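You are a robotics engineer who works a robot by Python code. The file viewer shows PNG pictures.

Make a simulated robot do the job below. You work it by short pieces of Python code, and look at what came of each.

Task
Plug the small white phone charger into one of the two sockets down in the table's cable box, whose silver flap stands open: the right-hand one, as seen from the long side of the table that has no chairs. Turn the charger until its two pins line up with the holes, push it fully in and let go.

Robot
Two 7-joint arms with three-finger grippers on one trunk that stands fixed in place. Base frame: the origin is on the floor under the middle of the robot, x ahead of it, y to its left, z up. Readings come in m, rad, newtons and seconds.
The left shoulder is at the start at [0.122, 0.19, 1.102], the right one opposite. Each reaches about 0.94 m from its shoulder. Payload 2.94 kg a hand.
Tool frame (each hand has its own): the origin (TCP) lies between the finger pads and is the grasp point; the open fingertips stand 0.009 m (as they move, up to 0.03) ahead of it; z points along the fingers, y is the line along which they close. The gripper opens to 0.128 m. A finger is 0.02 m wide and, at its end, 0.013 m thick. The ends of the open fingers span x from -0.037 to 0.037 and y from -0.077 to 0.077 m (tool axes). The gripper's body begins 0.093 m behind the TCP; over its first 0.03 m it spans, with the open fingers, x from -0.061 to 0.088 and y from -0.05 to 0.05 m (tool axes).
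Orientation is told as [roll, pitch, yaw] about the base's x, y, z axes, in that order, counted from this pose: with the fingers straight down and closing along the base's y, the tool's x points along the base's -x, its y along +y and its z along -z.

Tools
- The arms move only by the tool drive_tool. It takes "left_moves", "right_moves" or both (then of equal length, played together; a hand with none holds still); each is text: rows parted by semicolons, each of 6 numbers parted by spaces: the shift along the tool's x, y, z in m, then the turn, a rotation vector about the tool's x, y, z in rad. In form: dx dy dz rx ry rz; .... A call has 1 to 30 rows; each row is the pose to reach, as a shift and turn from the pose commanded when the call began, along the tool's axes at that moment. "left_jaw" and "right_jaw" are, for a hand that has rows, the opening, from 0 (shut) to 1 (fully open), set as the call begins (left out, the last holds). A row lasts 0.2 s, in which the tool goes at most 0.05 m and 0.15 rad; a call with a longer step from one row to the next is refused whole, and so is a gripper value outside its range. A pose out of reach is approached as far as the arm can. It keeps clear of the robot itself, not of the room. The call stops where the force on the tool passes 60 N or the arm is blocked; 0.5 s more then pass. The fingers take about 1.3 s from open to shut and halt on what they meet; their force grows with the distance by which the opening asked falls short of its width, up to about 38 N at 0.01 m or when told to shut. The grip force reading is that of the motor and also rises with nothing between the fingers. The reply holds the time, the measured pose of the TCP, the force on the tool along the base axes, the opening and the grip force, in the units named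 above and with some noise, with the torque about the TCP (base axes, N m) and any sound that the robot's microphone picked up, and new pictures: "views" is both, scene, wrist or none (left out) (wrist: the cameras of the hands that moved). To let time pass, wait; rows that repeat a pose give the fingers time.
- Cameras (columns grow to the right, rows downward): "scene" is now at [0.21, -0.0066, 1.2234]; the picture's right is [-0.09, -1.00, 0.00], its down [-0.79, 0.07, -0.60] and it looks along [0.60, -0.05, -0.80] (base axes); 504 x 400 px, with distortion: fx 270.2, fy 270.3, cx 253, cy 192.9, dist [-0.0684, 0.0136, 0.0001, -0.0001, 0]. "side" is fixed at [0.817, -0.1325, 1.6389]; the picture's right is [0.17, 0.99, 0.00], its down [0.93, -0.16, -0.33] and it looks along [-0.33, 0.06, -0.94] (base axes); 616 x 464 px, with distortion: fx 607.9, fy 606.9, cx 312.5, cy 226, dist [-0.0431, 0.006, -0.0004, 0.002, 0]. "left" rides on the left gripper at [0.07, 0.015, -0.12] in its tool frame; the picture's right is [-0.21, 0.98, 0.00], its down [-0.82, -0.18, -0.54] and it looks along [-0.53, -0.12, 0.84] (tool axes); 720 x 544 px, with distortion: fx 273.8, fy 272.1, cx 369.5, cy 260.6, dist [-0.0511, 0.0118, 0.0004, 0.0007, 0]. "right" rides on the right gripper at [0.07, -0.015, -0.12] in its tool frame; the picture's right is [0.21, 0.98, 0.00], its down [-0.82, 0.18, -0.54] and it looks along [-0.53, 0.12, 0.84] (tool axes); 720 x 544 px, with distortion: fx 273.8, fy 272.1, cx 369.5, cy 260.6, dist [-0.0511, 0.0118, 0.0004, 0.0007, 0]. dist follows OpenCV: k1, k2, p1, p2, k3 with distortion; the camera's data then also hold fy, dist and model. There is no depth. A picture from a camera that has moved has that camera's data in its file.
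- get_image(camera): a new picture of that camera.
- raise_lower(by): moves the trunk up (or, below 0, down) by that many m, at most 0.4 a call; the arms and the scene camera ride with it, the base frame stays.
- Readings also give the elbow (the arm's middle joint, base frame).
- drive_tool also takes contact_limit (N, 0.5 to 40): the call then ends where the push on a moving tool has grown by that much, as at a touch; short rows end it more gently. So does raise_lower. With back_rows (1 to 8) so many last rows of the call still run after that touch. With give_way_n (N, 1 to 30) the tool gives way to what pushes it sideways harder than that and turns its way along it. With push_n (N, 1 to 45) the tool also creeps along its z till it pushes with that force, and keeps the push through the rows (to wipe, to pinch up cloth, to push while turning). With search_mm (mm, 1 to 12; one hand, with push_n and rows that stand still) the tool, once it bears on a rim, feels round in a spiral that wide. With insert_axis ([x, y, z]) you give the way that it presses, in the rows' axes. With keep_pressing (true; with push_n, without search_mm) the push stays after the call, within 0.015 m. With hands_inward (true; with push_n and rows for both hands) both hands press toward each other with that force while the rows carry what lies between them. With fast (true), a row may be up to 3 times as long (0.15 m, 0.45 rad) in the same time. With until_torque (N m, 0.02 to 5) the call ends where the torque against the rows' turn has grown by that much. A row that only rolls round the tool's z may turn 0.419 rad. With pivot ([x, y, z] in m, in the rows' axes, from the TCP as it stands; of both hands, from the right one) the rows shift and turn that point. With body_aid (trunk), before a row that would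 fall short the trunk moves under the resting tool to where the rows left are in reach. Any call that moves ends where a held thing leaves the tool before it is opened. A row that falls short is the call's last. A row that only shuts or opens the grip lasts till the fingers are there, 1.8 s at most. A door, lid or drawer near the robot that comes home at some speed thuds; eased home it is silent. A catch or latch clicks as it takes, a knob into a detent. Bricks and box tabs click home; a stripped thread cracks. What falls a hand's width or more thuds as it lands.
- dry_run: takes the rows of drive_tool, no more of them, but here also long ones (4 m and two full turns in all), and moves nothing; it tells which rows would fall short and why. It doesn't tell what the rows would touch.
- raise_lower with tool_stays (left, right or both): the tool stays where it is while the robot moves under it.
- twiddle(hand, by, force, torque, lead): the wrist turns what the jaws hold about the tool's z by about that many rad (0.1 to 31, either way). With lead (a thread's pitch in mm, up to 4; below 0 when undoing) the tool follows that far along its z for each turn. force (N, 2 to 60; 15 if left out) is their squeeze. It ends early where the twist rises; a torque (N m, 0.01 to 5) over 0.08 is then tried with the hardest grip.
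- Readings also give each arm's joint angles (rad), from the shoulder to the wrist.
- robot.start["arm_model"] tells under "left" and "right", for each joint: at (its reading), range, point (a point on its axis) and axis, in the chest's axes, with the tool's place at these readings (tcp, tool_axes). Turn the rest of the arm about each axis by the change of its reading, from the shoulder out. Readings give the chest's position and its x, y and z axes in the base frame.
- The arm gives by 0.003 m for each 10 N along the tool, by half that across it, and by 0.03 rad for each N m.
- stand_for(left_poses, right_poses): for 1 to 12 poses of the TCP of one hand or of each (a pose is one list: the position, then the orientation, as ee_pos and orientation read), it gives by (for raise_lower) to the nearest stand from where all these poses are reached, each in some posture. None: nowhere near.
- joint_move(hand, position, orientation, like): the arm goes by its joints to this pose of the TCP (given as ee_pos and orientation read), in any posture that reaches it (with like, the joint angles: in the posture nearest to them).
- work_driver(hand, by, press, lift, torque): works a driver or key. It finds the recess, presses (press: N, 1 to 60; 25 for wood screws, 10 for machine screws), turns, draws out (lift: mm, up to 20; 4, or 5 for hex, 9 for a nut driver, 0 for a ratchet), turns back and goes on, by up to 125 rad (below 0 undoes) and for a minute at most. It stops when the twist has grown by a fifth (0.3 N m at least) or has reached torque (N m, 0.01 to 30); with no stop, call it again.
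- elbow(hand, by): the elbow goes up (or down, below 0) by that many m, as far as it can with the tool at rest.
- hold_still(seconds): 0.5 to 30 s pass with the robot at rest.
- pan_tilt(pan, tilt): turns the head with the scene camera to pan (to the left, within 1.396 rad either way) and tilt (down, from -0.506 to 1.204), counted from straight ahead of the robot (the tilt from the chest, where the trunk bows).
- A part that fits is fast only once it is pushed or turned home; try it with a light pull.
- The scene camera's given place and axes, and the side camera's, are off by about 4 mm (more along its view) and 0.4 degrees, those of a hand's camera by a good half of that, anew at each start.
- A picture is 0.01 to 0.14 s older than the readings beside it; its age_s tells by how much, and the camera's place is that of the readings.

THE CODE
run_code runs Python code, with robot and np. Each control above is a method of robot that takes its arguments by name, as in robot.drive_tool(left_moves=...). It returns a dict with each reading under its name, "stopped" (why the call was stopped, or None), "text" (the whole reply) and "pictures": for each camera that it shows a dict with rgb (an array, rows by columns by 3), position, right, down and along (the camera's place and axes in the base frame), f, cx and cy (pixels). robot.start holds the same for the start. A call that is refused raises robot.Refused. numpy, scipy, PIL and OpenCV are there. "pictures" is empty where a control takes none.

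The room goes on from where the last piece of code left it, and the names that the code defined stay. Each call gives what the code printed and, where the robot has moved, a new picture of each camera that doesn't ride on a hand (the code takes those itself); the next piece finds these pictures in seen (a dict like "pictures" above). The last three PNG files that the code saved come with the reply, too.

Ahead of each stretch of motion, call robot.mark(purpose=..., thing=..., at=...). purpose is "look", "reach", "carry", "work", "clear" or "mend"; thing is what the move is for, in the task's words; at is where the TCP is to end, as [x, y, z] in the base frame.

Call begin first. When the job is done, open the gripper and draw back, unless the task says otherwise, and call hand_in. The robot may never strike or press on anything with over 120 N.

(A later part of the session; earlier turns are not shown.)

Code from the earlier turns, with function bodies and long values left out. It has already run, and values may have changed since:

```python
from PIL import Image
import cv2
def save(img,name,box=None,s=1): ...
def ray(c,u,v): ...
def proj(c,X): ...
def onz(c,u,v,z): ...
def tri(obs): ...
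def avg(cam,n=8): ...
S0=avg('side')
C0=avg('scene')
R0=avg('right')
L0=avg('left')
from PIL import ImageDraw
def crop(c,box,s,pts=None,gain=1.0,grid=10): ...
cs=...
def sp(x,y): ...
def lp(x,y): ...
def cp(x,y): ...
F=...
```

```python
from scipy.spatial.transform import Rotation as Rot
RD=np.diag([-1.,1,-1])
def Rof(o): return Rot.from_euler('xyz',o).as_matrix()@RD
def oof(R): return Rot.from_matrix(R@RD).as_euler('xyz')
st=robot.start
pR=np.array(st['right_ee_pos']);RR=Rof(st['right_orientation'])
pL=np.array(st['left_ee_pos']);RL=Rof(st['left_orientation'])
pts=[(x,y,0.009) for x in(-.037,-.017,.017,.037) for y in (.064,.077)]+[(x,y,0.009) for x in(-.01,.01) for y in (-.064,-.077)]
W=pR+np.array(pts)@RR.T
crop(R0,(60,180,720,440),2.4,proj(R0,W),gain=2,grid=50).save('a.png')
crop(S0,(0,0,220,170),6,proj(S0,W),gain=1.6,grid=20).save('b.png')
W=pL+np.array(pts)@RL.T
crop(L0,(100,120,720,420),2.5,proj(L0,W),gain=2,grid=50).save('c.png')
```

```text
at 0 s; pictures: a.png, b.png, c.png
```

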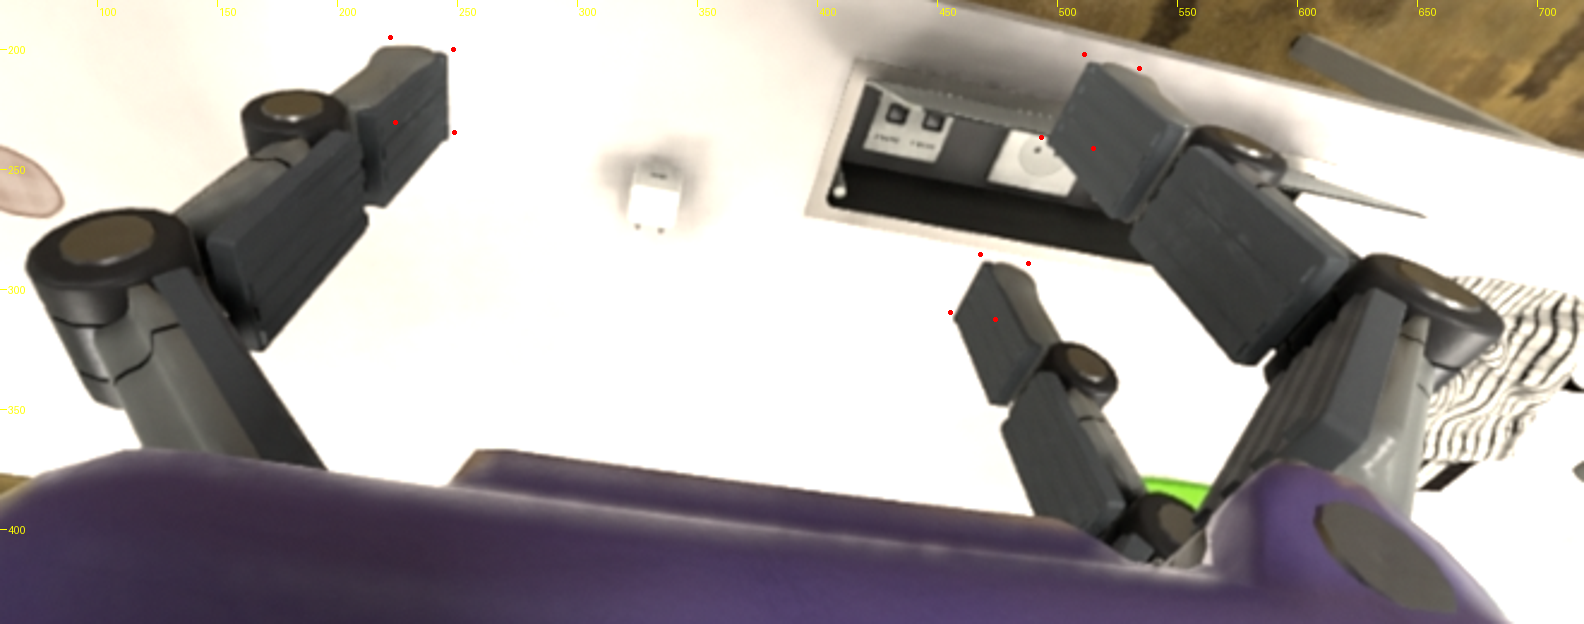

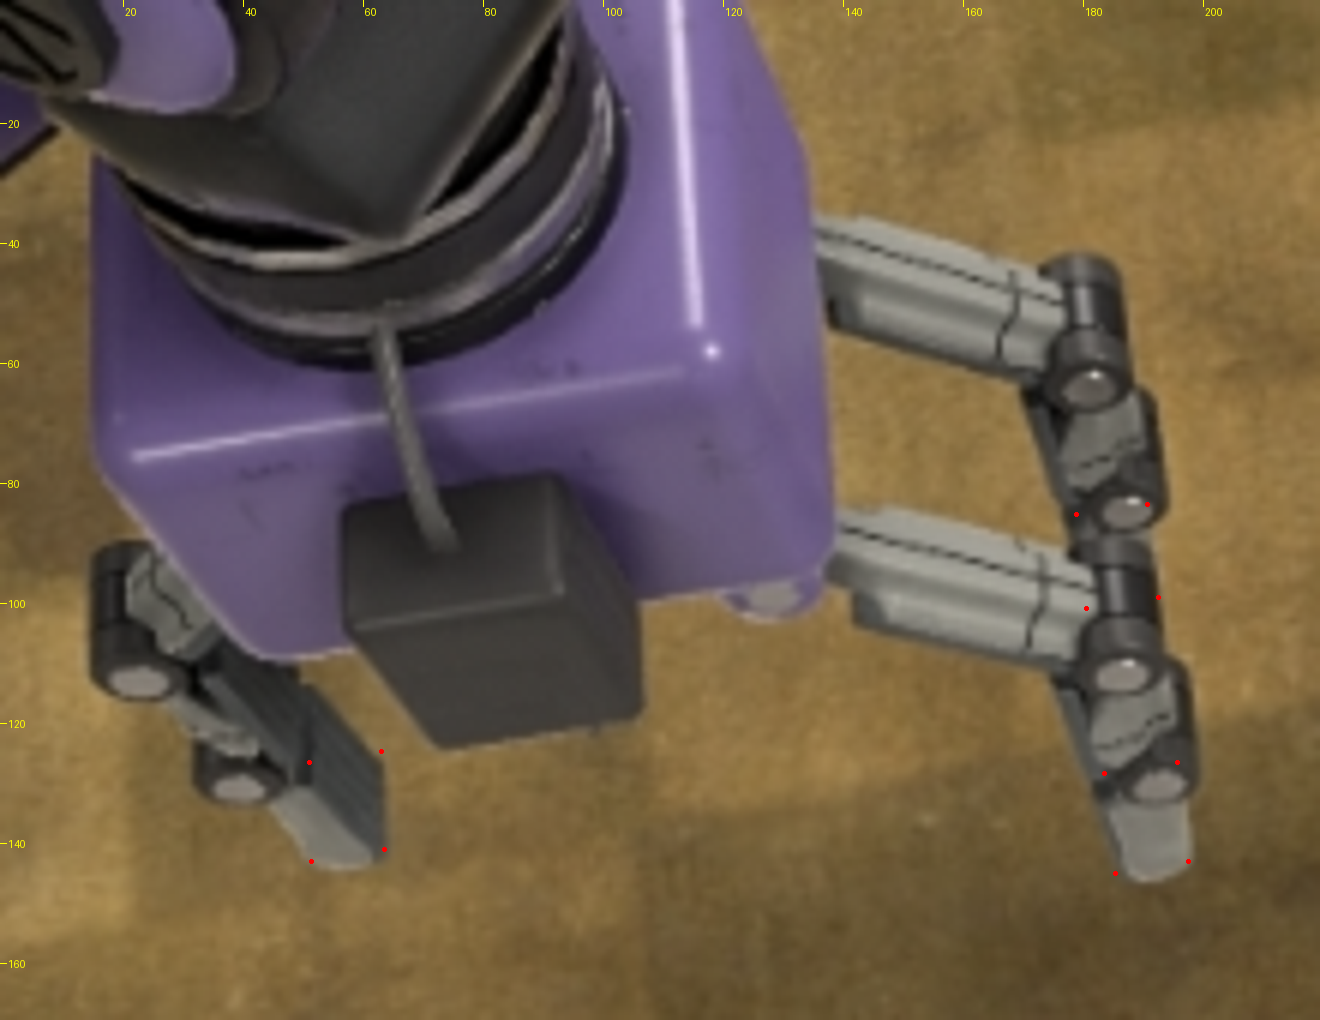

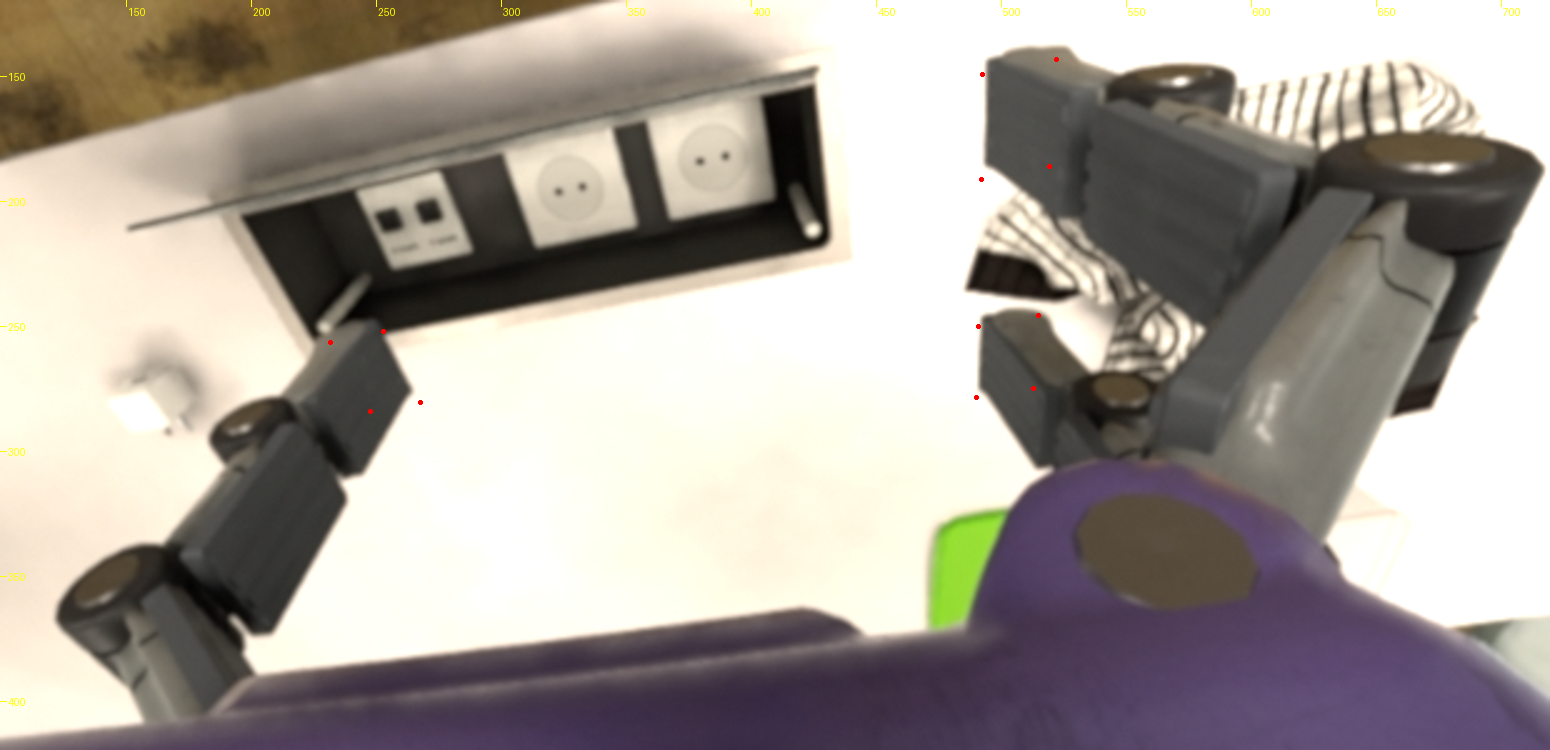

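```python
cmd={'right':(pR.copy(),Rof([0,0,0])),'left':(pL.copy(),Rof([0,0,0]))}
def row(h,p,R):
    p0,R0_=cmd[h]
    return np.r_[R0_.T@(np.array(p)-p0),Rot.from_matrix(R0_.T@R).as_rotvec()]
def txt(h,poses): return '; '.join(' '.join('%.5f'%x for x in row(h,p,R)) for p,R in poses)
def Rz(a): return Rot.from_euler('z',a,degrees=True).as_matrix()
def Ry(a): return Rot.from_euler('y',a,degrees=True).as_matrix()
def Rx(a): return Rot.from_euler('x',a,degrees=True).as_matrix()
def handover(Cc,yaw,tilt,dR=0.018,dL=0.022):
    Q=Rz(yaw)@Ry(tilt)   # charger frame: x pins, y pin line, z top
    a,b,c=Q.T
    R_r=Q@RD
    R_l=np.array([np.cross(-c,a),-c,a]).T
    return (Cc+c*dR,R_r),(Cc-a*dL,R_l),Q
for yaw,tilt in [(-45,0),(-60,20),(-75,30),(-90,45)]:
    Cc=np.array([0.64,-0.08,0.95])
    hr,hl,Q=handover(Cc,yaw,tilt)
    rs=[([0.686,-0.299,0.88],RD),([0.686,-0.299,0.785],RD),([0.686,-0.299,0.88],RD),hr,hr]
    ls=[cmd['left']]*3+[(hl[0]-Q[:,0]*0.1,hl[1]),hl]
    r=robot.dry_run(right_moves=txt('right',rs),left_moves=txt('left',ls))
    print(yaw,tilt,r['text'])
```

```text
-45 0 every row is in reach
-60 20 every row is in reach
-75 30 every row is in reach
-90 45 every row is in reach
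at 0 s; pictures: scene, side
```

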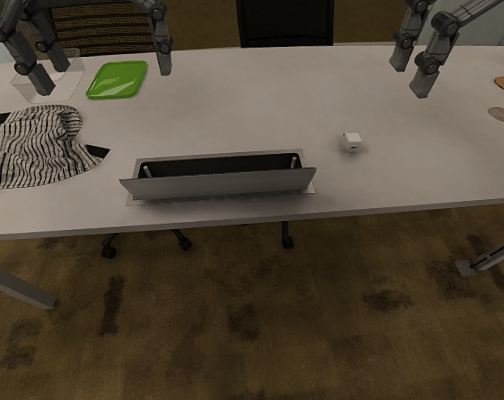

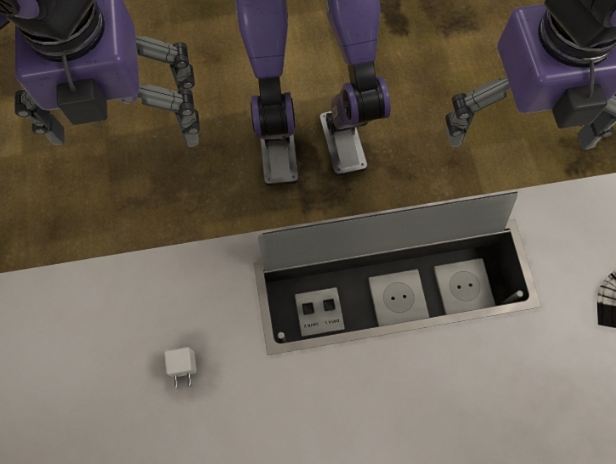

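```python
from scipy.spatial.transform import Slerp
from math import comb
def curve(h,ctrl,Rend,rot_span=(0,1)):
    """Bezier through control points from the commanded pose; returns f(s)->pose"""
    p0,R0_=cmd[h]; Pc=np.array([p0]+[np.array(c,float) for c in ctrl]); n=len(Pc)-1
    rv=Rot.from_matrix(R0_.T@Rend).as_rotvec()
    def f(s):
        p=sum(comb(n,i)*s**i*(1-s)**(n-i)*Pc[i] for i in range(n+1))
        u=np.clip((s-rot_span[0])/(rot_span[1]-rot_span[0]),0,1)
        return p,R0_@Rot.from_rotvec(rv*u).as_matrix()
    return f
def ease(t): return 0.35*t+0.65*(3*t*t-2*t**3)
def sample(fs,vmax=0.04,wmax=0.12,nmin=1):
    for n in range(nmin,31):
        out={h:[f(ease(i/n)) for i in range(n+1)] for h,f in fs.items()}
        ok=all(np.linalg.norm(b[0]-a[0])<=vmax and Rot.from_matrix(a[1].T@b[1]).magnitude()<=wmax for v in out.values() for a,b in zip(v,v[1:]))
        if ok: break
    return {h:v[1:] for h,v in out.items()}
last=robot.start
def show(r,hs=('left','right')):
    print('t',r['t'],'stopped:',r['stopped'])
    for h in hs:
        print(h,*[f"{k}={r[h+'_'+k]}" for k in ['ee_pos','orientation','wrist_force','moment','gripper_width','grasp_force','joint angles']])
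    for l in r['text'].split('\n'):
        if not l.startswith(('left_','right_','t:','trunk','chest axes','head')): print('  |',l)
def run(poses,**kw):
    global last
    args={h+'_moves':txt(h,v) for h,v in poses.items()}
    r=robot.drive_tool(**args,**kw); last=r
    for h,v in poses.items():
        cmd[h]=(np.array(v[-1][0]),v[-1][1]) if not r['stopped'] and 'push_n' not in kw else meas(h)
    show(r,poses.keys()); return r
def meas(h,r=None):
    r=r or last
    return np.array(r[h+'_ee_pos']),Rof(r[h+'_orientation'])
tgt=[0.686,-0.299,0.865]
robot.mark(purpose='reach',thing='small white phone charger',at=tgt)
r=run(sample({'right':curve('right',[[0.66,-0.297,1.0],tgt],RD)}),right_jaw=0.42)
R1=avg('right');S1=avg('side');C1=avg('scene')
crop(R1,(120,60,620,420),3,gain=1.4,grid=50).save('a.png')
crop(C1,(290,20,480,180),6,gain=1.4,grid=20).save('b.png')
crop(S1,(30,260,280,460),5,gain=1.4,grid=20).save('c.png')
```

```text
t 2.7 stopped: None
right ee_pos=[0.6858, -0.2982, 0.8649] orientation=[-0.002, 0.002, -0.001] wrist_force=[0.9, -0.1, -0.7] moment=[-0.04, 0.0, 0.0] gripper_width=0.0538 grasp_force=0.1 joint angles=[1.738, 1.255, -0.981, 1.401, -1.632, 1.641, -2.594]
  | right joints allow a turn about the tool's z of: [5.585, -0.349]
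  | chest position: [0.0736, -0.0, 1.0996]
at 3 s; pictures: scene, side, a.png, b.png, c.png
```

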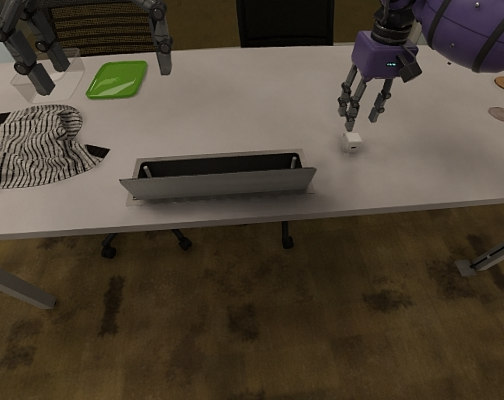

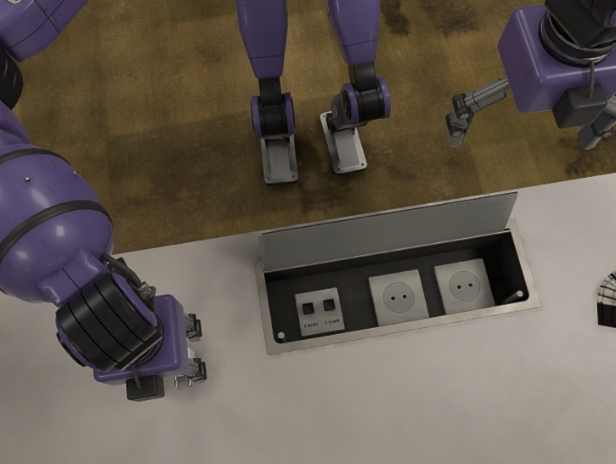

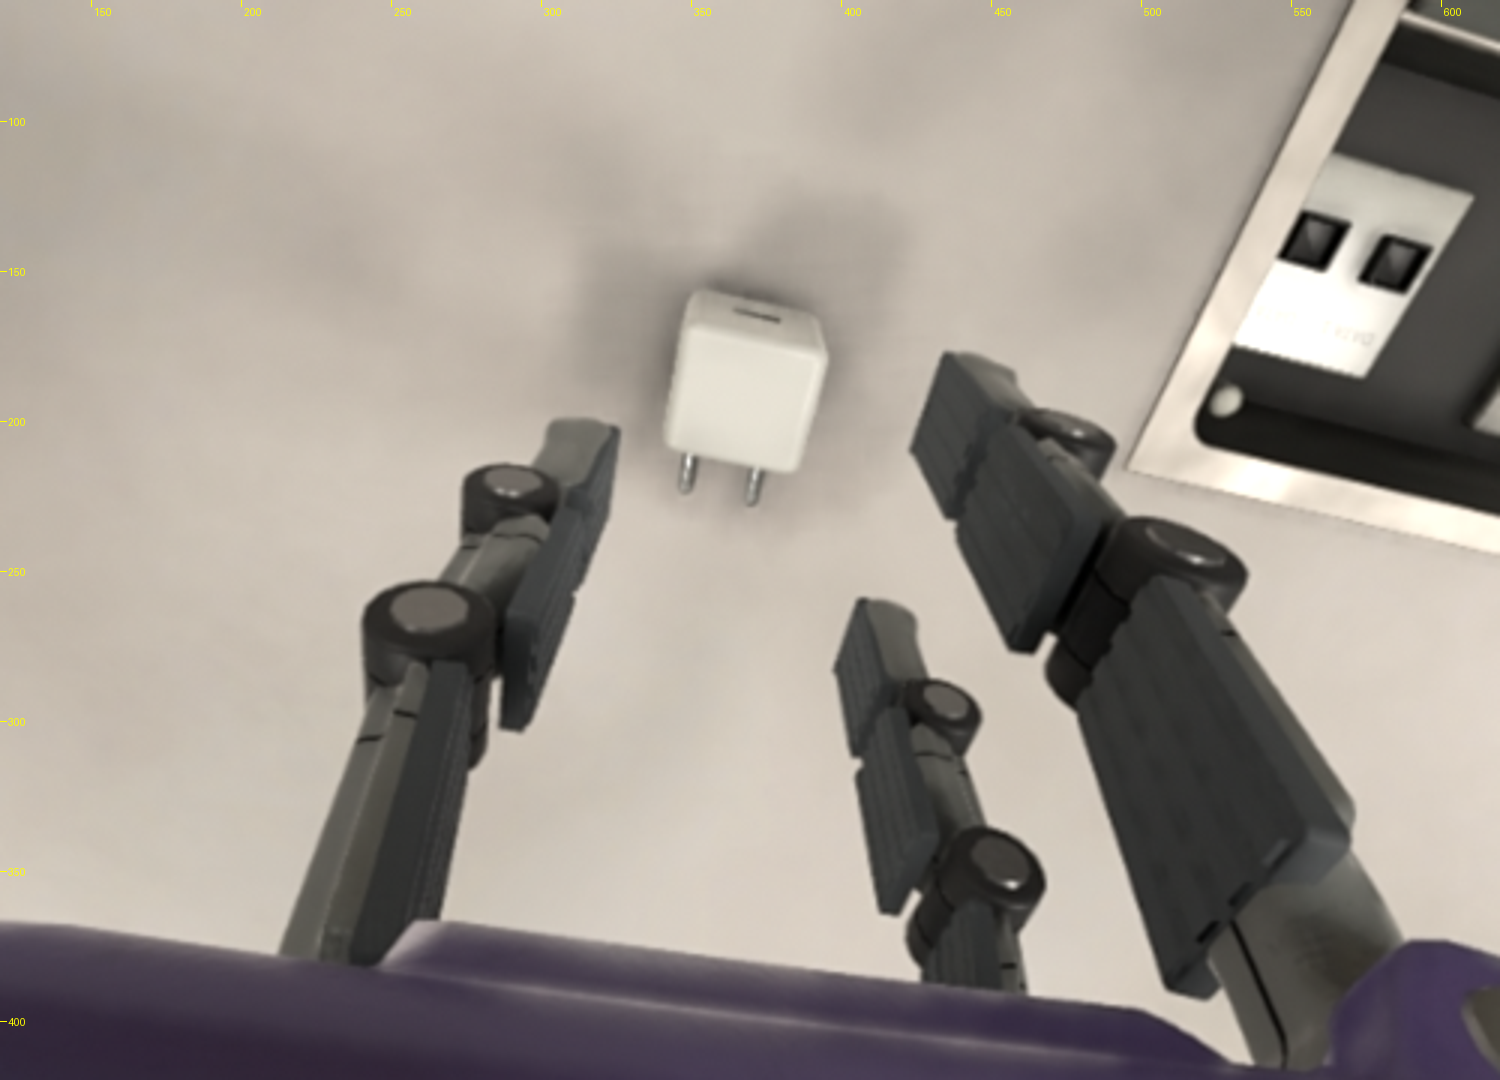

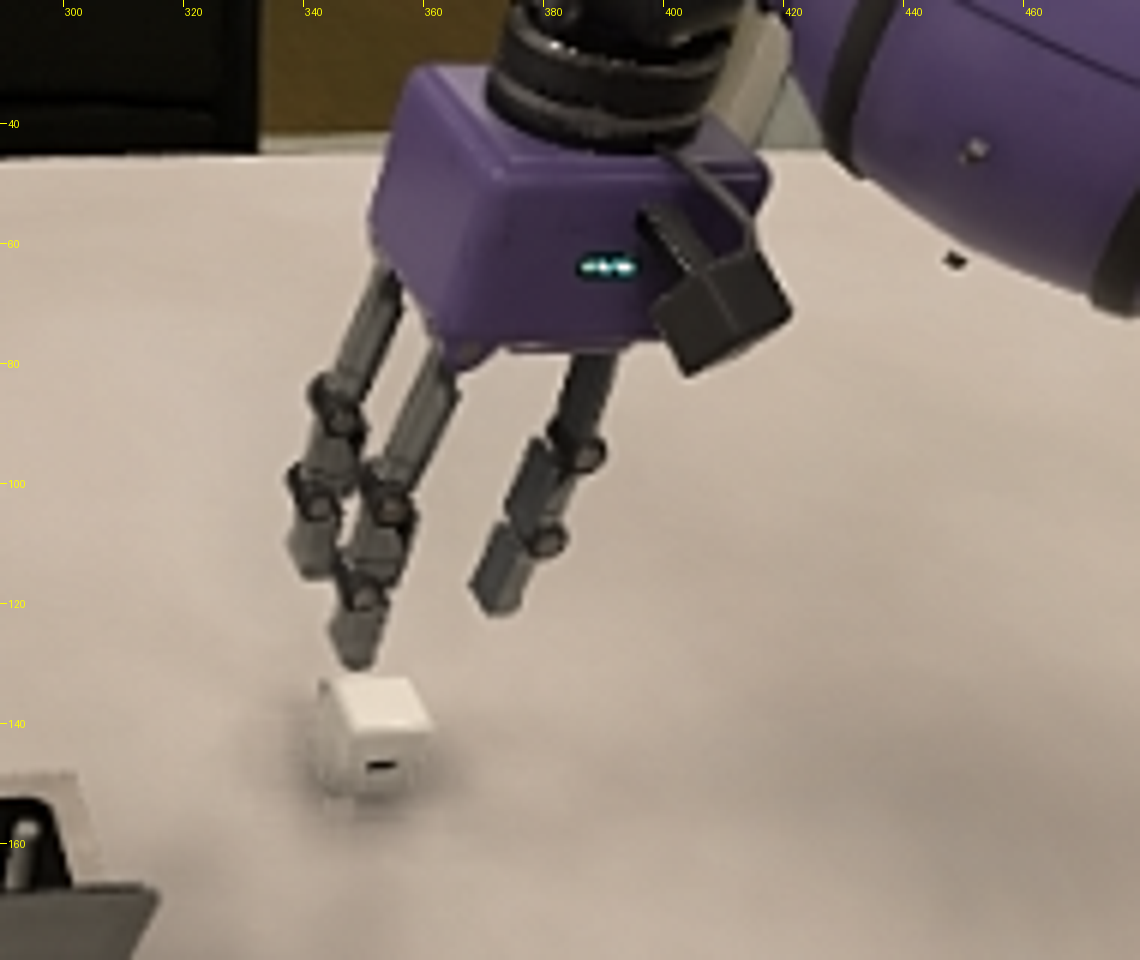

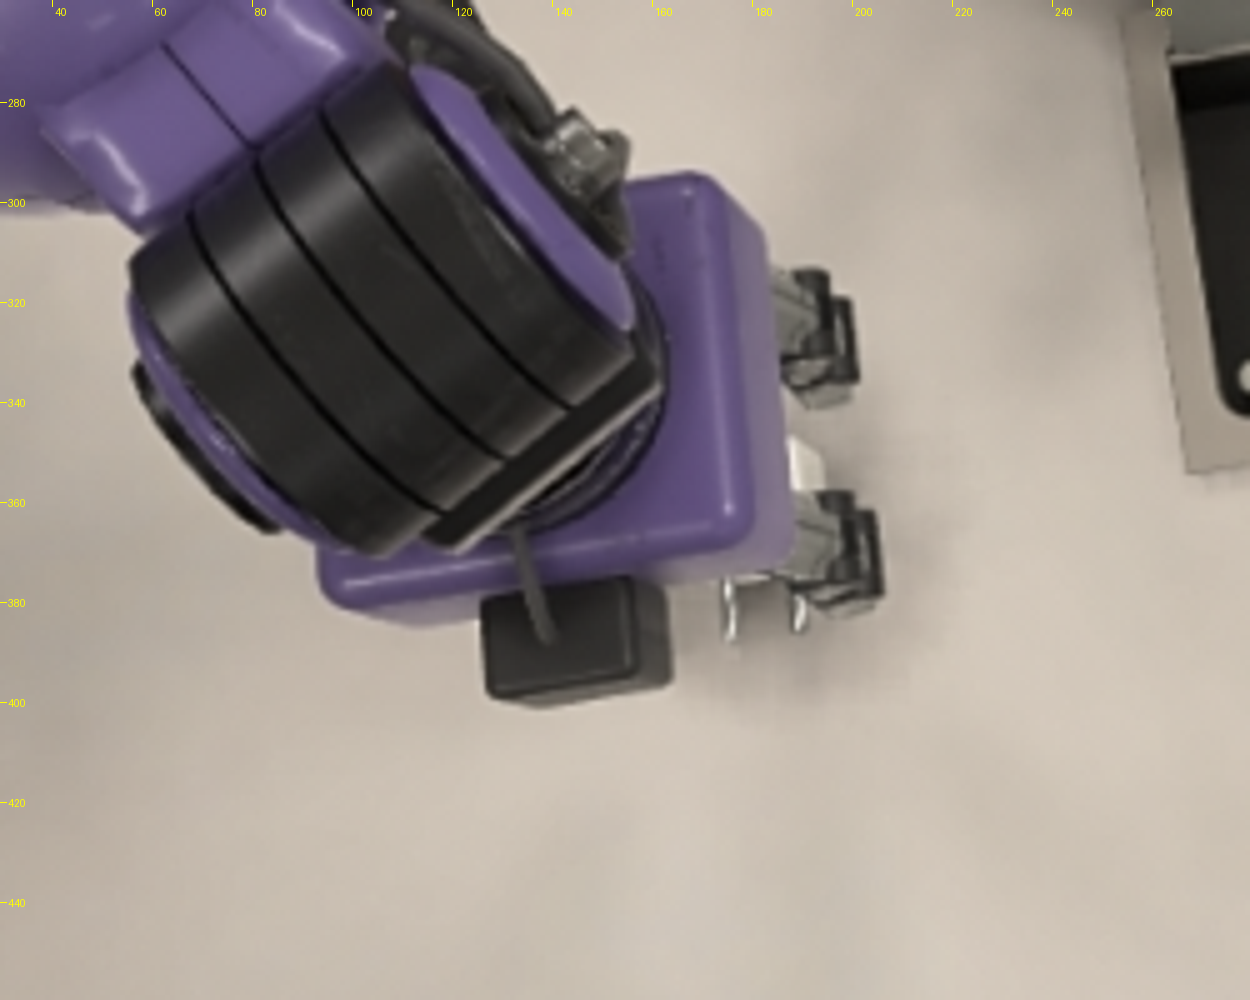

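```python
def toolcam(c,p,R):
    d=dict(c); d['position']=R.T@(c['position']-p)
    for k in ['right','down','along']: d[k]=R.T@c[k]
    return d
def onplane(c,u,v,ax,val):
    o,d=ray(c,u,v); return o+d*(val-o[ax])/d[ax]
def avgp(cam,n=8):
    rs=[robot.get_image(camera=cam) for i in range(n)]
    print(rs[0].keys())
avgp('right',1)
pR1,RR1=meas('right')
T1=toolcam(R1,pR1,RR1);T0=toolcam(R0,pR,RR)
for T in(T0,T1): print([T[k] for k in ['position','right','down','along']])
def ap(x,y): return (120+x/3-.5,60+y/3-.5)
for n,(x,y),s in [('f1 tip outer',(946,352),1),('f1 tip inner',(910,450),1),('f1 pad1 base inner',(945,518),1),('f1 pad2 base inner',(1010,650),1),('f2 tip inner',(861,598),1),('f2 tip outer',(834,668),1),('f2 base outer',(853,756),1),('f2 pad2 base outer',(881,912),1),('th tip +x',(620,428),-1),('th tip -x',(611,503),-1),('th pad2 base -x',(523,731),-1),('th pad2 base +x',(534,617),-1)]:
    print(n,onplane(T1,*ap(x,y),1,s*0.0269))
def ap0(x,y): return (60+x/2.4-.5,180+y/2.4-.5)
for n,(x,y),s in [('f1 tip outer',(1090,62),1),('f1 tip inner',(1047,143),1),('f2 tip inner',(984,262),1),('f2 tip outer',(954,319),1),('th tip +x',(447,54),-1),('th tip -x',(449,139),-1)]:
    print('open',n,onplane(T0,*ap0(x,y),1,s*0.064))
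crop(R1,(325,140,410,240),10,gain=1.3).save('a.png')
```

```text
dict_keys(['stopped', 'text', 'taken', 'pictures'])
[array([ 0.069 , -0.0153, -0.1201]), array([0.2148, 0.9767, 0.0012]), array([-0.8212,  0.1812, -0.541 ]), array([-0.5286,  0.1153,  0.841 ])]
[array([ 0.0695, -0.0141, -0.1199]), array([0.214 , 0.9768, 0.0002]), array([-0.8208,  0.1798, -0.5421]), array([-0.5297,  0.1158,  0.8403])]
f1 tip outer [0.0384 0.0269 0.0204]
f1 tip inner [0.0195 0.0269 0.0217]
f1 pad1 base inner [ 0.0207  0.0269 -0.0083]
f1 pad2 base inner [ 0.0217  0.0269 -0.0439]
f2 tip inner [-0.0128  0.0269  0.0203]
f2 tip outer [-0.0326  0.0269  0.0222]
f2 base outer [-0.0294  0.0269 -0.0087]
f2 pad2 base outer [-0.0276  0.0269 -0.0438]
th tip +x [ 0.0063 -0.0269  0.0366]
th tip -x [-0.0129 -0.0269  0.041 ]
th pad2 base -x [-0.0026 -0.0269 -0.0441]
th pad2 base +x [ 0.0143 -0.0269 -0.0435]
open f1 tip outer [0.0367 0.064  0.0059]
open f1 tip inner [0.0172 0.064  0.0062]
open f2 tip inner [-0.0171  0.064   0.0062]
open f2 tip outer [-0.0365  0.064   0.0059]
open th tip +x [ 0.0103 -0.064   0.0054]
open th tip -x [-0.0097 -0.064   0.0055]
at 3 s; pictures: a.png
```

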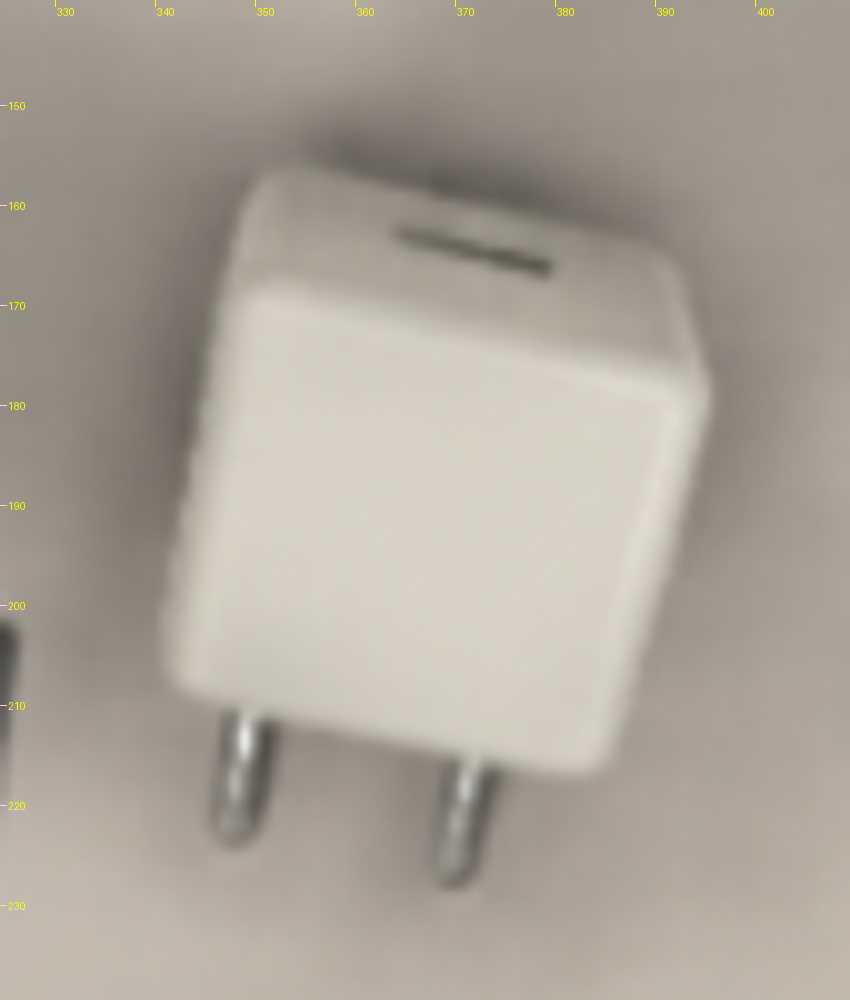

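```python
for n,(x,y),s in [('f1 tip outer',(946,352),.037),('f1 tip inner',(910,450),.017),('f1 pad1 base inner',(945,518),.017),('f1 pad2 base inner',(1010,650),.017),('f1 pad3 tip',(1078,710),.017),('f1 pad3 base',(1166,988),.017),('f2 tip inner',(861,598),-.017),('f2 tip outer',(834,668),-.037),('f2 base outer',(853,756),-.037),('f2 pad2 base outer',(881,912),-.037),('th tip +x',(620,428),.01),('th tip -x',(611,503),-.01),('th pad2 base -x',(523,731),-.01),('th pad2 base +x',(534,617),.01),('th knuckle1',(513,484),.011),('th knuckle1 edge',(463,488),.011),('th knuckle2',(428,609),.011),('th knuckle2 edge',(364,615),.011),('f2 kn1',(945,702),-.016),('f2 kn2',(999,857),-.016)]:
    print(n,onplane(T1,*ap(x,y),0,s))
print(robot.get_image(camera='right')['text'])
def rp0(x,y): return (385+x/8-.5,195+y/8-.5)
obs={k:[({id(S0):'S0',id(L0):'L0',id(C0):'C0'}[id(c)],u,v) for c,u,v in v_] for k,v_ in F.items()}
del obs['flapR'];del obs['hingeL'];del obs['hingeR']
obs['h1'].append(('R0',*rp0(858,380)))
obs['frame_fr']+= [('R0',*rp0(77,600)),('R1',*ap(1125,468))]
obs['frame_nr'].append(('R0',*rp0(250,72)))
obs['postR']+=[('R0',*rp0(198,520)),('R1',*ap(1226,402))]
obs['data_fl']+=[('R0',*rp0(518,424)),('R1',*ap(1364,378))]
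obs['data_fr'].append(('R0',*rp0(277,374)))
obs['pinR']=[('S0',175.3,388.2),('R0',325,275.2),('R1',347.7,224.0)]
obs['pinL']=[('S0',189.2,386),('R0',334.7,276.8),('R1',369.8,228.2)]
obs['usb']=[('C0',352.9,147.0),('R0',333.9,252.7),('R1',371.7,164.5)]
cams={'S0':S0,'C0':C0,'L0':L0,'R0':R0,'R1':R1}
from scipy.optimize import least_squares
def adj(c,d):
    M=np.array([c['right'],c['down'],c['along']]).T
    e=dict(c); e['position']=c['position']+M@d[:3]
    M2=M@Rot.from_rotvec(d[3:]).as_matrix()
    e['right'],e['down'],e['along']=M2.T
    return e
def bundle(cams,obs,extra=None,sig=0.4):
    names=list(obs); cn=list(cams)
    X0=np.array([tri([(cams[c],u,v) for c,u,v in obs[k]])[0] for k in names])
    pri={'S':[.004,.004,.006,.007,.007,.007],'C':[.004,.004,.006,.007,.007,.007],'L':[.0022,.0022,.003,.004,.004,.004],'R':[.0022,.0022,.003,.004,.004,.004]}
    def unpack(x):
        D={k:x[6*i:6*i+6] for i,k in enumerate('SCLR')}
        E={k:x[24+6*i:30+6*i] for i,k in enumerate(cn)}
        X=dict(zip(names,x[24+6*len(cn):].reshape(-1,3)))
        return D,E,X
    def res(x):
        D,E,X=unpack(x); cc={k:adj(c,D[k[0]]+E[k]) for k,c in cams.items()}
        r=[(proj(cc[c],X[k])[0]-(u,v))/sig for k in names for c,u,v in obs[k]]
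        r+=[D[k]/pri[k] for k in D]+[E[k]/(np.array([.0003]*3+[.001]*3)*(0.01 if k[0]=='S' else 1)) for k in E]
        if extra: r+=extra(D,X)
        return np.concatenate([np.atleast_1d(a) for a in r])
    s=least_squares(res,np.r_[np.zeros(24+6*len(cn)),X0.ravel()],loss='soft_l1',f_scale=2,x_scale=0.001)
    D,E,X=unpack(s.x); cov=np.linalg.inv(s.jac.T@s.jac); _,_,SX=unpack(np.sqrt(np.diag(cov)))
    cc={k:adj(c,D[k[0]]+E[k]) for k,c in cams.items()}
    for k in names: print(k,X[k],SX[k],[round(float(np.linalg.norm(proj(cc[c],X[k])[0]-(u,v))),1) for c,u,v in obs[k]])
    print(D)
    return D,X,cc
def extra(D,X):
    zs=np.array([X[k][2] for k in X if k.startswith('frame')]); zh=np.array([X[k][2] for k in ['h1','h2','h3','h4']])
    return [(zs-zs.mean())/.0003,(zh-zh.mean())/.0003,(X['pinR'][2]-X['pinL'][2])/.0002,(X['usb'][2]-X['pinL'][2])/.001]
D,X,cc=bundle(cams,obs,extra)
```

```text
f1 tip outer [0.037  0.0288 0.0268]
f1 tip inner [0.017  0.0289 0.0287]
f1 pad1 base inner [0.017  0.03   0.0001]
f1 pad2 base inner [ 0.017   0.031  -0.0364]
f1 pad3 tip [ 0.017   0.0366 -0.0467]
f1 pad3 base [ 0.017   0.0315 -0.0826]
f2 tip inner [-0.017   0.029   0.0275]
f2 tip outer [-0.037   0.0287  0.0283]
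f2 base outer [-0.037   0.0301 -0.0001]
f2 pad2 base outer [-0.037   0.0309 -0.0364]
th tip +x [ 0.01   -0.0262  0.0274]
th tip -x [-0.01   -0.0264  0.0352]
th pad2 base -x [-0.01   -0.0282 -0.0363]
th pad2 base +x [ 0.01   -0.0279 -0.0375]
th knuckle1 [ 0.011  -0.0382 -0.0056]
th knuckle1 edge [ 0.011  -0.0445 -0.0099]
th knuckle2 [ 0.011  -0.0395 -0.041 ]
th knuckle2 edge [ 0.011  -0.0456 -0.0442]
f2 kn1 [-0.016   0.0406 -0.0054]
f2 kn2 [-0.016   0.0417 -0.0405]
taken
h1 [0.6225 0.0314 0.676 ] [0.0021 0.0019 0.003 ] [0.1, 0.2, 0.2]
h2 [0.6228 0.0503 0.676 ] [0.0021 0.002  0.003 ] [0.1, 0.1]
h3 [0.6224 0.1408 0.676 ] [0.0021 0.0021 0.003 ] [0.1, 0.1]
h4 [0.6224 0.1602 0.676 ] [0.0021 0.0022 0.003 ] [0.1, 0.1]
frame_fl [0.6874 0.2325 0.7523] [0.0022 0.0023 0.0026] [0.3, 0.2, 0.2]
frame_nl [0.5475 0.2325 0.7523] [0.0021 0.0023 0.0026] [0.2, 0.1, 0.1]
frame_fr [ 0.6893 -0.1772  0.7522] [0.002  0.0017 0.0025] [0.0, 0.2, 0.3, 0.1]
frame_nr [ 0.5493 -0.1776  0.7522] [0.0019 0.0018 0.0026] [0.5, 0.3, 0.2]
postL [0.662  0.2083 0.7474] [0.0021 0.0022 0.0028] [0.1, 0.1, 0.3]
postR [ 0.6638 -0.1535  0.7467] [0.002  0.0018 0.0026] [0.1, 0.6, 0.2, 0.1, 0.2]
flapL [0.5377 0.2075 0.8479] [0.0019 0.0021 0.0025] [0.0, 0.0, 0.1]
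data_fl [ 0.6577 -0.0534  0.6715] [0.002  0.0019 0.0029] [0.3, 0.5, 0.5, 0.4]
data_fr [ 0.658  -0.1234  0.6731] [0.0021 0.0018 0.0031] [0.1, 0.3, 0.3]
pinR [ 0.7177 -0.3079  0.7718] [0.0021 0.0019 0.0027] [0.3, 0.0, 0.2]
pinL [ 0.7176 -0.2887  0.7717] [0.0021 0.0018 0.0027] [0.1, 0.3, 0.2]
usb [ 0.665  -0.2987  0.7711] [0.002  0.0018 0.0027] [0.3, 0.2, 0.1]
{'S': array([ 0.    ,  0.0007,  0.0034,  0.004 , -0.0002, -0.0015]), 'C': array([ 0.0004,  0.0032, -0.004 , -0.0042,  0.008 , -0.0043]), 'L': array([-0.    ,  0.0017, -0.0006, -0.0017,  0.0003, -0.0042]), 'R': array([ 0.0003, -0.0004,  0.0007, -0.0023,  0.0059, -0.0005])}
at 3 s; pictures: none, as the robot has not moved
```

```python
from scipy.spatial import ConvexHull
rng=np.random.default_rng(0)
ii=np.arange(150)+.5; SPH=np.c_[np.cos(ii*2.39996)*np.sqrt(1-(1-2*ii/150)**2),np.sin(ii*2.39996)*np.sqrt(1-(1-2*ii/150)**2),1-2*ii/150]
COR=np.array([(a,b,c) for a in(-1,1) for b in(-1,1) for c in(-1,1)])
def boxpts(dim,r): return (COR[:,None]*(np.array(dim)/2-r)+SPH[None]*r).reshape(-1,3)
def sil(c,C,Q,dim,r):
    uv=proj(c,C+boxpts(dim,r)@Q.T); return uv,ConvexHull(uv)
def e1(x,y): return (325+x/10-.5,140+y/10-.5)
def e2(x,y): return (150+x/14-.5,335+y/14-.5)
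def e3(x,y): return (310+x/18-.5,235+y/18-.5)
def e4(x,y): return (330+x/18-.5,120+y/18-.5)
ed={'R1':[e1(*p) for p in [(350,170),(450,191),(600,224),(684,270),(702,340),(712,395),(688,500),(655,620),(622,740),(595,775),(530,769),(400,745),(300,724),(190,700),(161,660),(180,520),(199,400),(220,280),(241,200),(270,166)]],
'S0':[e2(*p) for p in [(260,218),(400,190),(500,170),(580,195),(623,235),(640,370),(653,490),(635,537),(450,578),(270,572),(228,535),(215,400),(205,260)]],
'R0':[e3(*p) for p in [(235,450),(215,620),(360,692),(500,720),(555,670),(595,500)]],
'C0':[e4(*p) for p in [(330,235),(450,232),(540,295),(570,355)]]}
def res(x):
    C=x[:3];Q=Rz(x[3]);dim=x[4:7];r=x[7];o=[]
    for k,v in ed.items():
        uv,h=sil(cc[k],C,Q,dim,r)
        o+=list((np.c_[np.array(v),np.ones(len(v))]@h.equations.T).max(1)/0.3)
    o.append((C[2]-dim[2]/2-0.7518)/0.0007)
    o.append((C[2]-0.7715)/0.0007)
    o.append((C[0]-dim[0]/2-0.665)/0.0004)
    return np.array(o)
s=least_squares(res,[0.682,-0.2985,0.771,0,0.034,0.037,0.037,0.003],x_scale=[.001]*3+[1]+[.001]*4,diff_step=None)
print(s.x,np.sqrt(np.diag(np.linalg.inv(s.jac.T@s.jac))),s.fun.round(1))
fit=s.x
uv,h=sil(cc['R1'],fit[:3],Rz(fit[3]),fit[4:7],fit[7]);crop(R1,(325,140,410,240),10,uv[h.vertices],gain=1.3).save('a.png')
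uv,h=sil(cc['C0'],fit[:3],Rz(fit[3]),fit[4:7],fit[7]);crop(C0,(330,120,375,165),18,uv[h.vertices],gain=1.3).save('b.png')
```

```text
[ 0.6822 -0.2983  0.7701  0.6907  0.0346  0.0364  0.0382  0.0034] [0.0001 0.0001 0.0003 0.3163 0.0003 0.0002 0.0007 0.0004] [ 1.1  1.2  0.8  0.9 -0.1 -0.5  0.5  0.  -0.5  0.2  0.1  0.3 -0.3 -0.9
 -0.7  0.4  0.6  0.6  0.9 -0.6 -2.2 -1.4 -0.9 -0.6  0.6  0.8  0.5 -0.5
  0.7  0.1 -0.  -0.4 -1.4 -0.7 -1.4  0.1  1.  -2.  -0.5  0.5 -0.1  0.9
  0.8 -1.1 -2.  -0.3]
at 3 s; pictures: a.png, b.png
```

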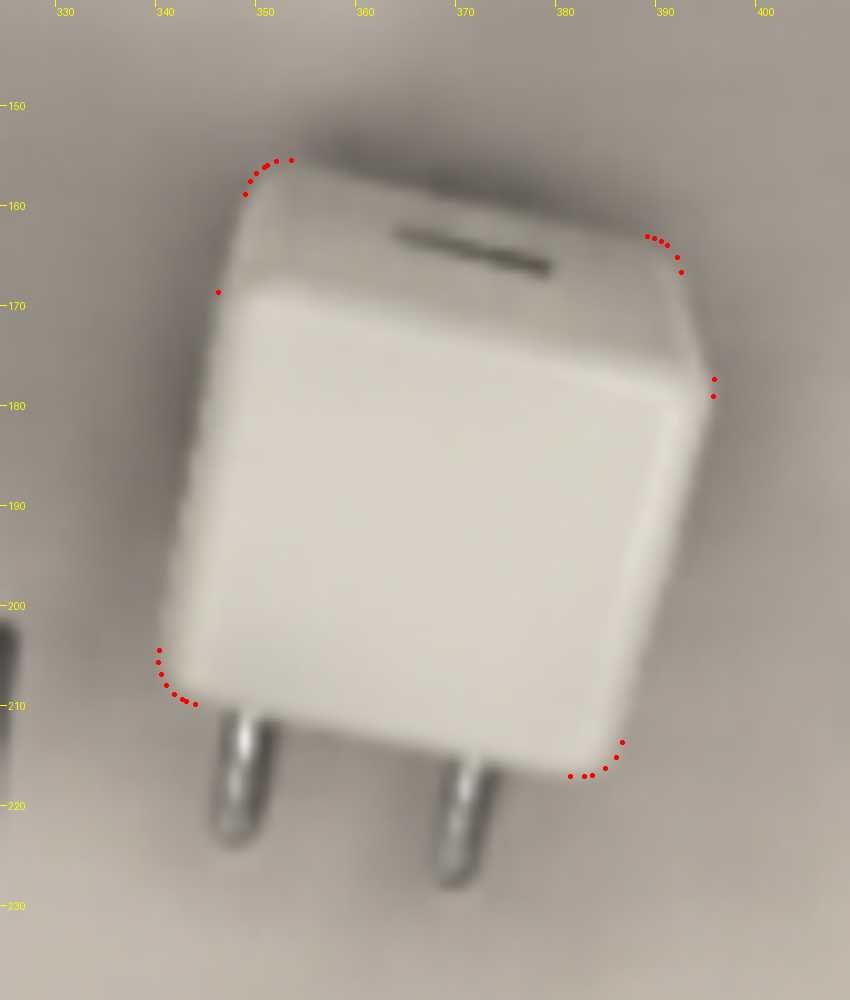

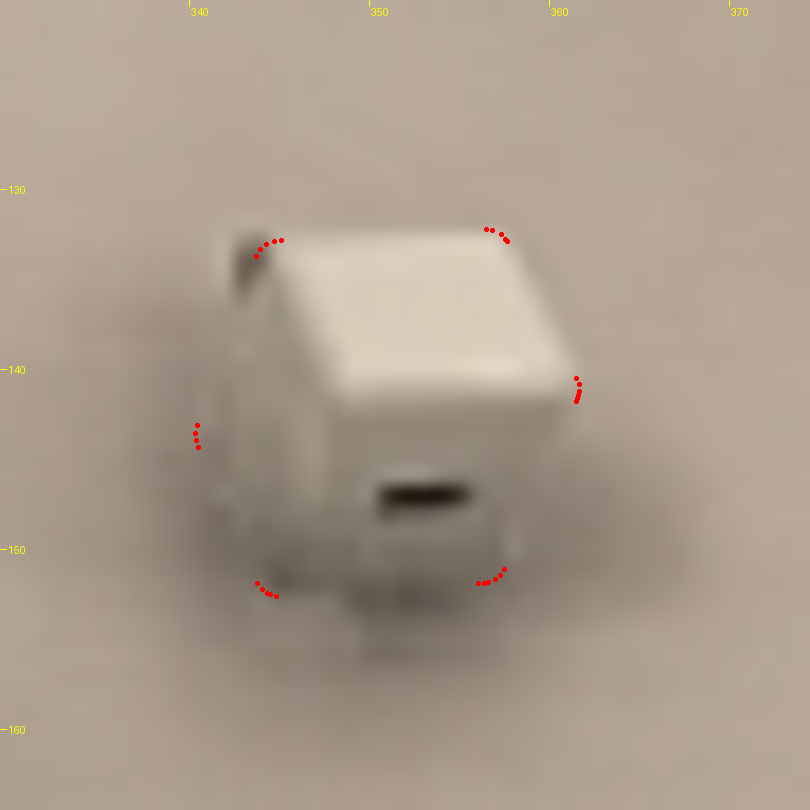

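```python
for i in range(4):
    c=robot.get_image(camera='right')['pictures']['right']; print(c['position'],c['along'],c['right'])
def overlap(w,hh,phi,clear,tip=0.030,pad=0.0278,r=0.003):
    # face w (along support) x hh (height); hand leans by phi toward +u. returns best TCP offset from centre and overlaps
    s,c=np.sin(np.radians(phi)),np.cos(np.radians(phi))
    zt=np.array([-s,-c]); lat=np.array([c,-s])  # lat points to the low side
    U,V=np.meshgrid(np.linspace(-w/2,w/2,341),np.linspace(-hh/2,hh/2,341))
    m=np.hypot(np.maximum(abs(U)-(w/2-r),0),np.maximum(abs(V)-(hh/2-r),0))<=r
    Pp=np.c_[U[m],V[m]]; best=None
    for d in np.arange(-.006,.006,.0001):
        t=(hh/2-clear-(0.037+d)*s)/c
        l=Pp@lat-d; z=Pp@zt; k=z<=t-(tip-pad)
        o1=l[k].max()-.017;o2=-l[k].min()-.017
        if best is None or min(o1,o2)>best[0]: best=(min(o1,o2),d,t)
    return np.round(best,4)
for phi in(12,16,20,24,28,32):
    print(phi,overlap(.034,.036,phi,.002),overlap(.036,.034,phi,.002),overlap(.034,.036,phi,.002,r=1e-5,pad=.03))
def grips(C,Q,phR=20,dR=-.0013,tR=.004,phL=22,dL=-.0015,tL=.002):
    a,b,c=Q.T
    Rr=Q@Ry(phR)@RD; pr=C+Rr@np.array([-dR,0,tR-.030])
    Rl=np.array([-b,-c,a]).T@Ry(-phL); pl=C+Rl@np.array([dL,0,tL-.030])
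    return (pr,Rr),(pl,Rl)
g0,_=grips(fit[:3],np.eye(3)); print(g0,_)
_,gf=grips(np.array([.6226,.041,.676+.017]),Ry(90));print(gf)
for yaw,tilt in [(-45,10),(-60,20),(-75,25),(-90,30)]:
    Cc=np.array([0.62,-0.08,0.94]);Q=Rz(yaw)@Ry(tilt)
    hr,hl=grips(Cc,Q)
    away=(hr[0]-hr[1][:,2]*0.1+[-.03,-.15,0],hr[1])
    rs=[(g0[0]+[0,0,.04],g0[1]),g0,(g0[0]+[-.02,0,.06],g0[1]),hr,hr,away,away,away]
    ls=[cmd['left']]*3+[(hl[0]-hl[1][:,2]*0.08,hl[1]),hl,hl,(gf[0]+[0,0,.16],gf[1]),gf]
    r=robot.dry_run(right_moves=txt('right',rs),left_moves=txt('left',ls))
    print(yaw,tilt,r['text'])
print(r.keys())
```

```text
[ 0.6165 -0.312   0.985 ] [ 0.5281  0.1136 -0.8416] [-0.213   0.977  -0.0017]
[ 0.6165 -0.312   0.985 ] [ 0.5281  0.1136 -0.8416] [-0.213   0.977  -0.0017]
[ 0.6165 -0.312   0.985 ] [ 0.5281  0.1136 -0.8416] [-0.213   0.977  -0.0017]
[ 0.6165 -0.312   0.985 ] [ 0.5281  0.1136 -0.8416] [-0.213   0.977  -0.0017]
12 [ 0.0022 -0.0005  0.0086] [ 0.003  -0.0005  0.0076] [ 0.0027 -0.0006  0.0086]
16 [ 0.0027 -0.0009  0.0063] [ 0.0034 -0.0008  0.0052] [ 0.0034 -0.0009  0.0063]
20 [ 0.003  -0.0013  0.004 ] [ 0.0036 -0.0012  0.0029] [ 0.0038 -0.0013  0.004 ]
24 [ 0.0031 -0.0017  0.0018] [ 0.0037 -0.0017  0.0007] [ 0.0041 -0.0017  0.0018]
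28 [ 0.0031 -0.0023 -0.0003] [ 0.0036 -0.0022 -0.0015] [ 0.0042 -0.0022 -0.0004]
32 [ 0.0029 -0.0029 -0.0024] [ 0.0027 -0.0024 -0.0039] [ 0.0041 -0.0027 -0.0026]
(array([ 0.6898, -0.2983,  0.795 ]), array([[-0.9397,  0.    , -0.342 ],
       [ 0.    ,  1.    ,  0.    ],
       [ 0.342 ,  0.    , -0.9397]])) (array([ 0.6556, -0.3074,  0.7701]), array([[ 0.3746,  0.    ,  0.9272],
       [-0.9272,  0.    ,  0.3746],
       [ 0.    , -1.    ,  0.    ]]))
(array([0.6226, 0.0319, 0.7195]), array([[ 0.    , -1.    ,  0.    ],
       [-0.9272,  0.    ,  0.3746],
       [-0.3746, -0.    , -0.9272]]))
-45 10 left hand would fall short: row 4, 5, 6, 7 (row 4: joint 4 at its end (1 is at the shoulder); short by 0.082 m and 0.698 rad; another posture of the arm reaches the last pose; with body_aid the robot looks for a place from which the rows are in reach)
right hand would fall short: row 6, 7, 8 (row 6: the arm would meet the robot's body; short by 0.029 m and 0.0 rad; the last pose is in reach with the trunk moved by 0.05 m; with body_aid the robot looks for a place from which the rows are in reach)
-60 20 left hand would fall short: row 4 (row 4: joint 4 at its end (1 is at the shoulder); short by 0.033 m and 0.262 rad; another posture of the arm reaches the last pose; with body_aid the robot looks for a place from which the rows are in reach)
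-75 25 every row is in reach
-90 30 every row is in reach
dict_keys(['stopped', 'text', 'every row is in reach', 'pictures'])
at 3 s; pictures: scene, side
```

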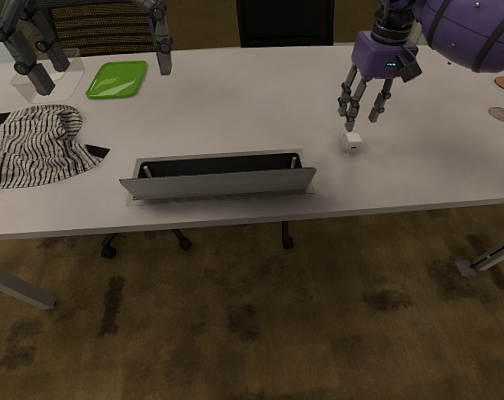

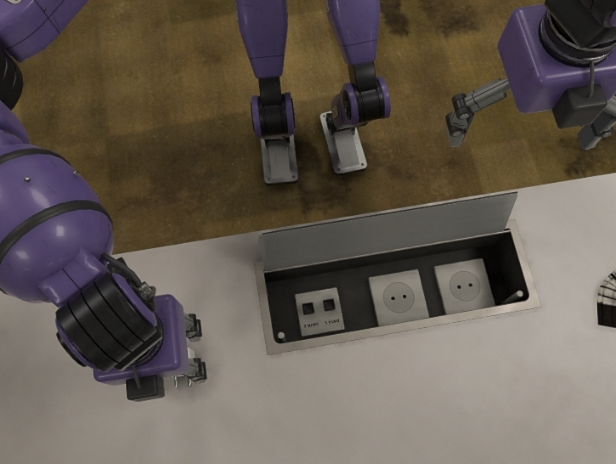

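```python
Cq=np.array([0.6822,-0.2983,0.7703]);Q0=Rz(0.4)
g0,_=grips(Cq,Q0)
pre=g0[0]+[0,0,0.010]
robot.mark(purpose='reach',thing='small white phone charger',at=list(g0[0]))
r=run(sample({'right':curve('right',[pre+[0,0,.03],pre],g0[1],(0,.85))},vmax=.02,wmax=.1))
R2=avg('right');C2=avg('scene');S2=avg('side');pR2,RR2=meas('right')
uv,h=sil(adj(R2,D['R']),fit[:3],Rz(fit[3]),fit[4:7],fit[7])
crop(R2,(270,150,490,330),7,uv[h.vertices],gain=1.4,grid=20).save('a.png')
crop(C2,(310,80,410,180),9,gain=1.4,grid=20).save('b.png')
```

```text
t 4.4 stopped: None
right ee_pos=[0.6897, -0.2977, 0.8051] orientation=[0.001, 0.349, 0.007] wrist_force=[0.5, -0.2, -0.3] moment=[0.03, 0.02, -0.02] gripper_width=0.0538 grasp_force=0.1 joint angles=[1.808, 0.972, -1.094, 0.862, -1.602, 1.852, -2.852]
  | right joints allow a turn about the tool's z of: [5.76, 0.0]
  | chest position: [0.0736, 0.0001, 1.0996]
at 4 s; pictures: scene, side, a.png, b.png
```

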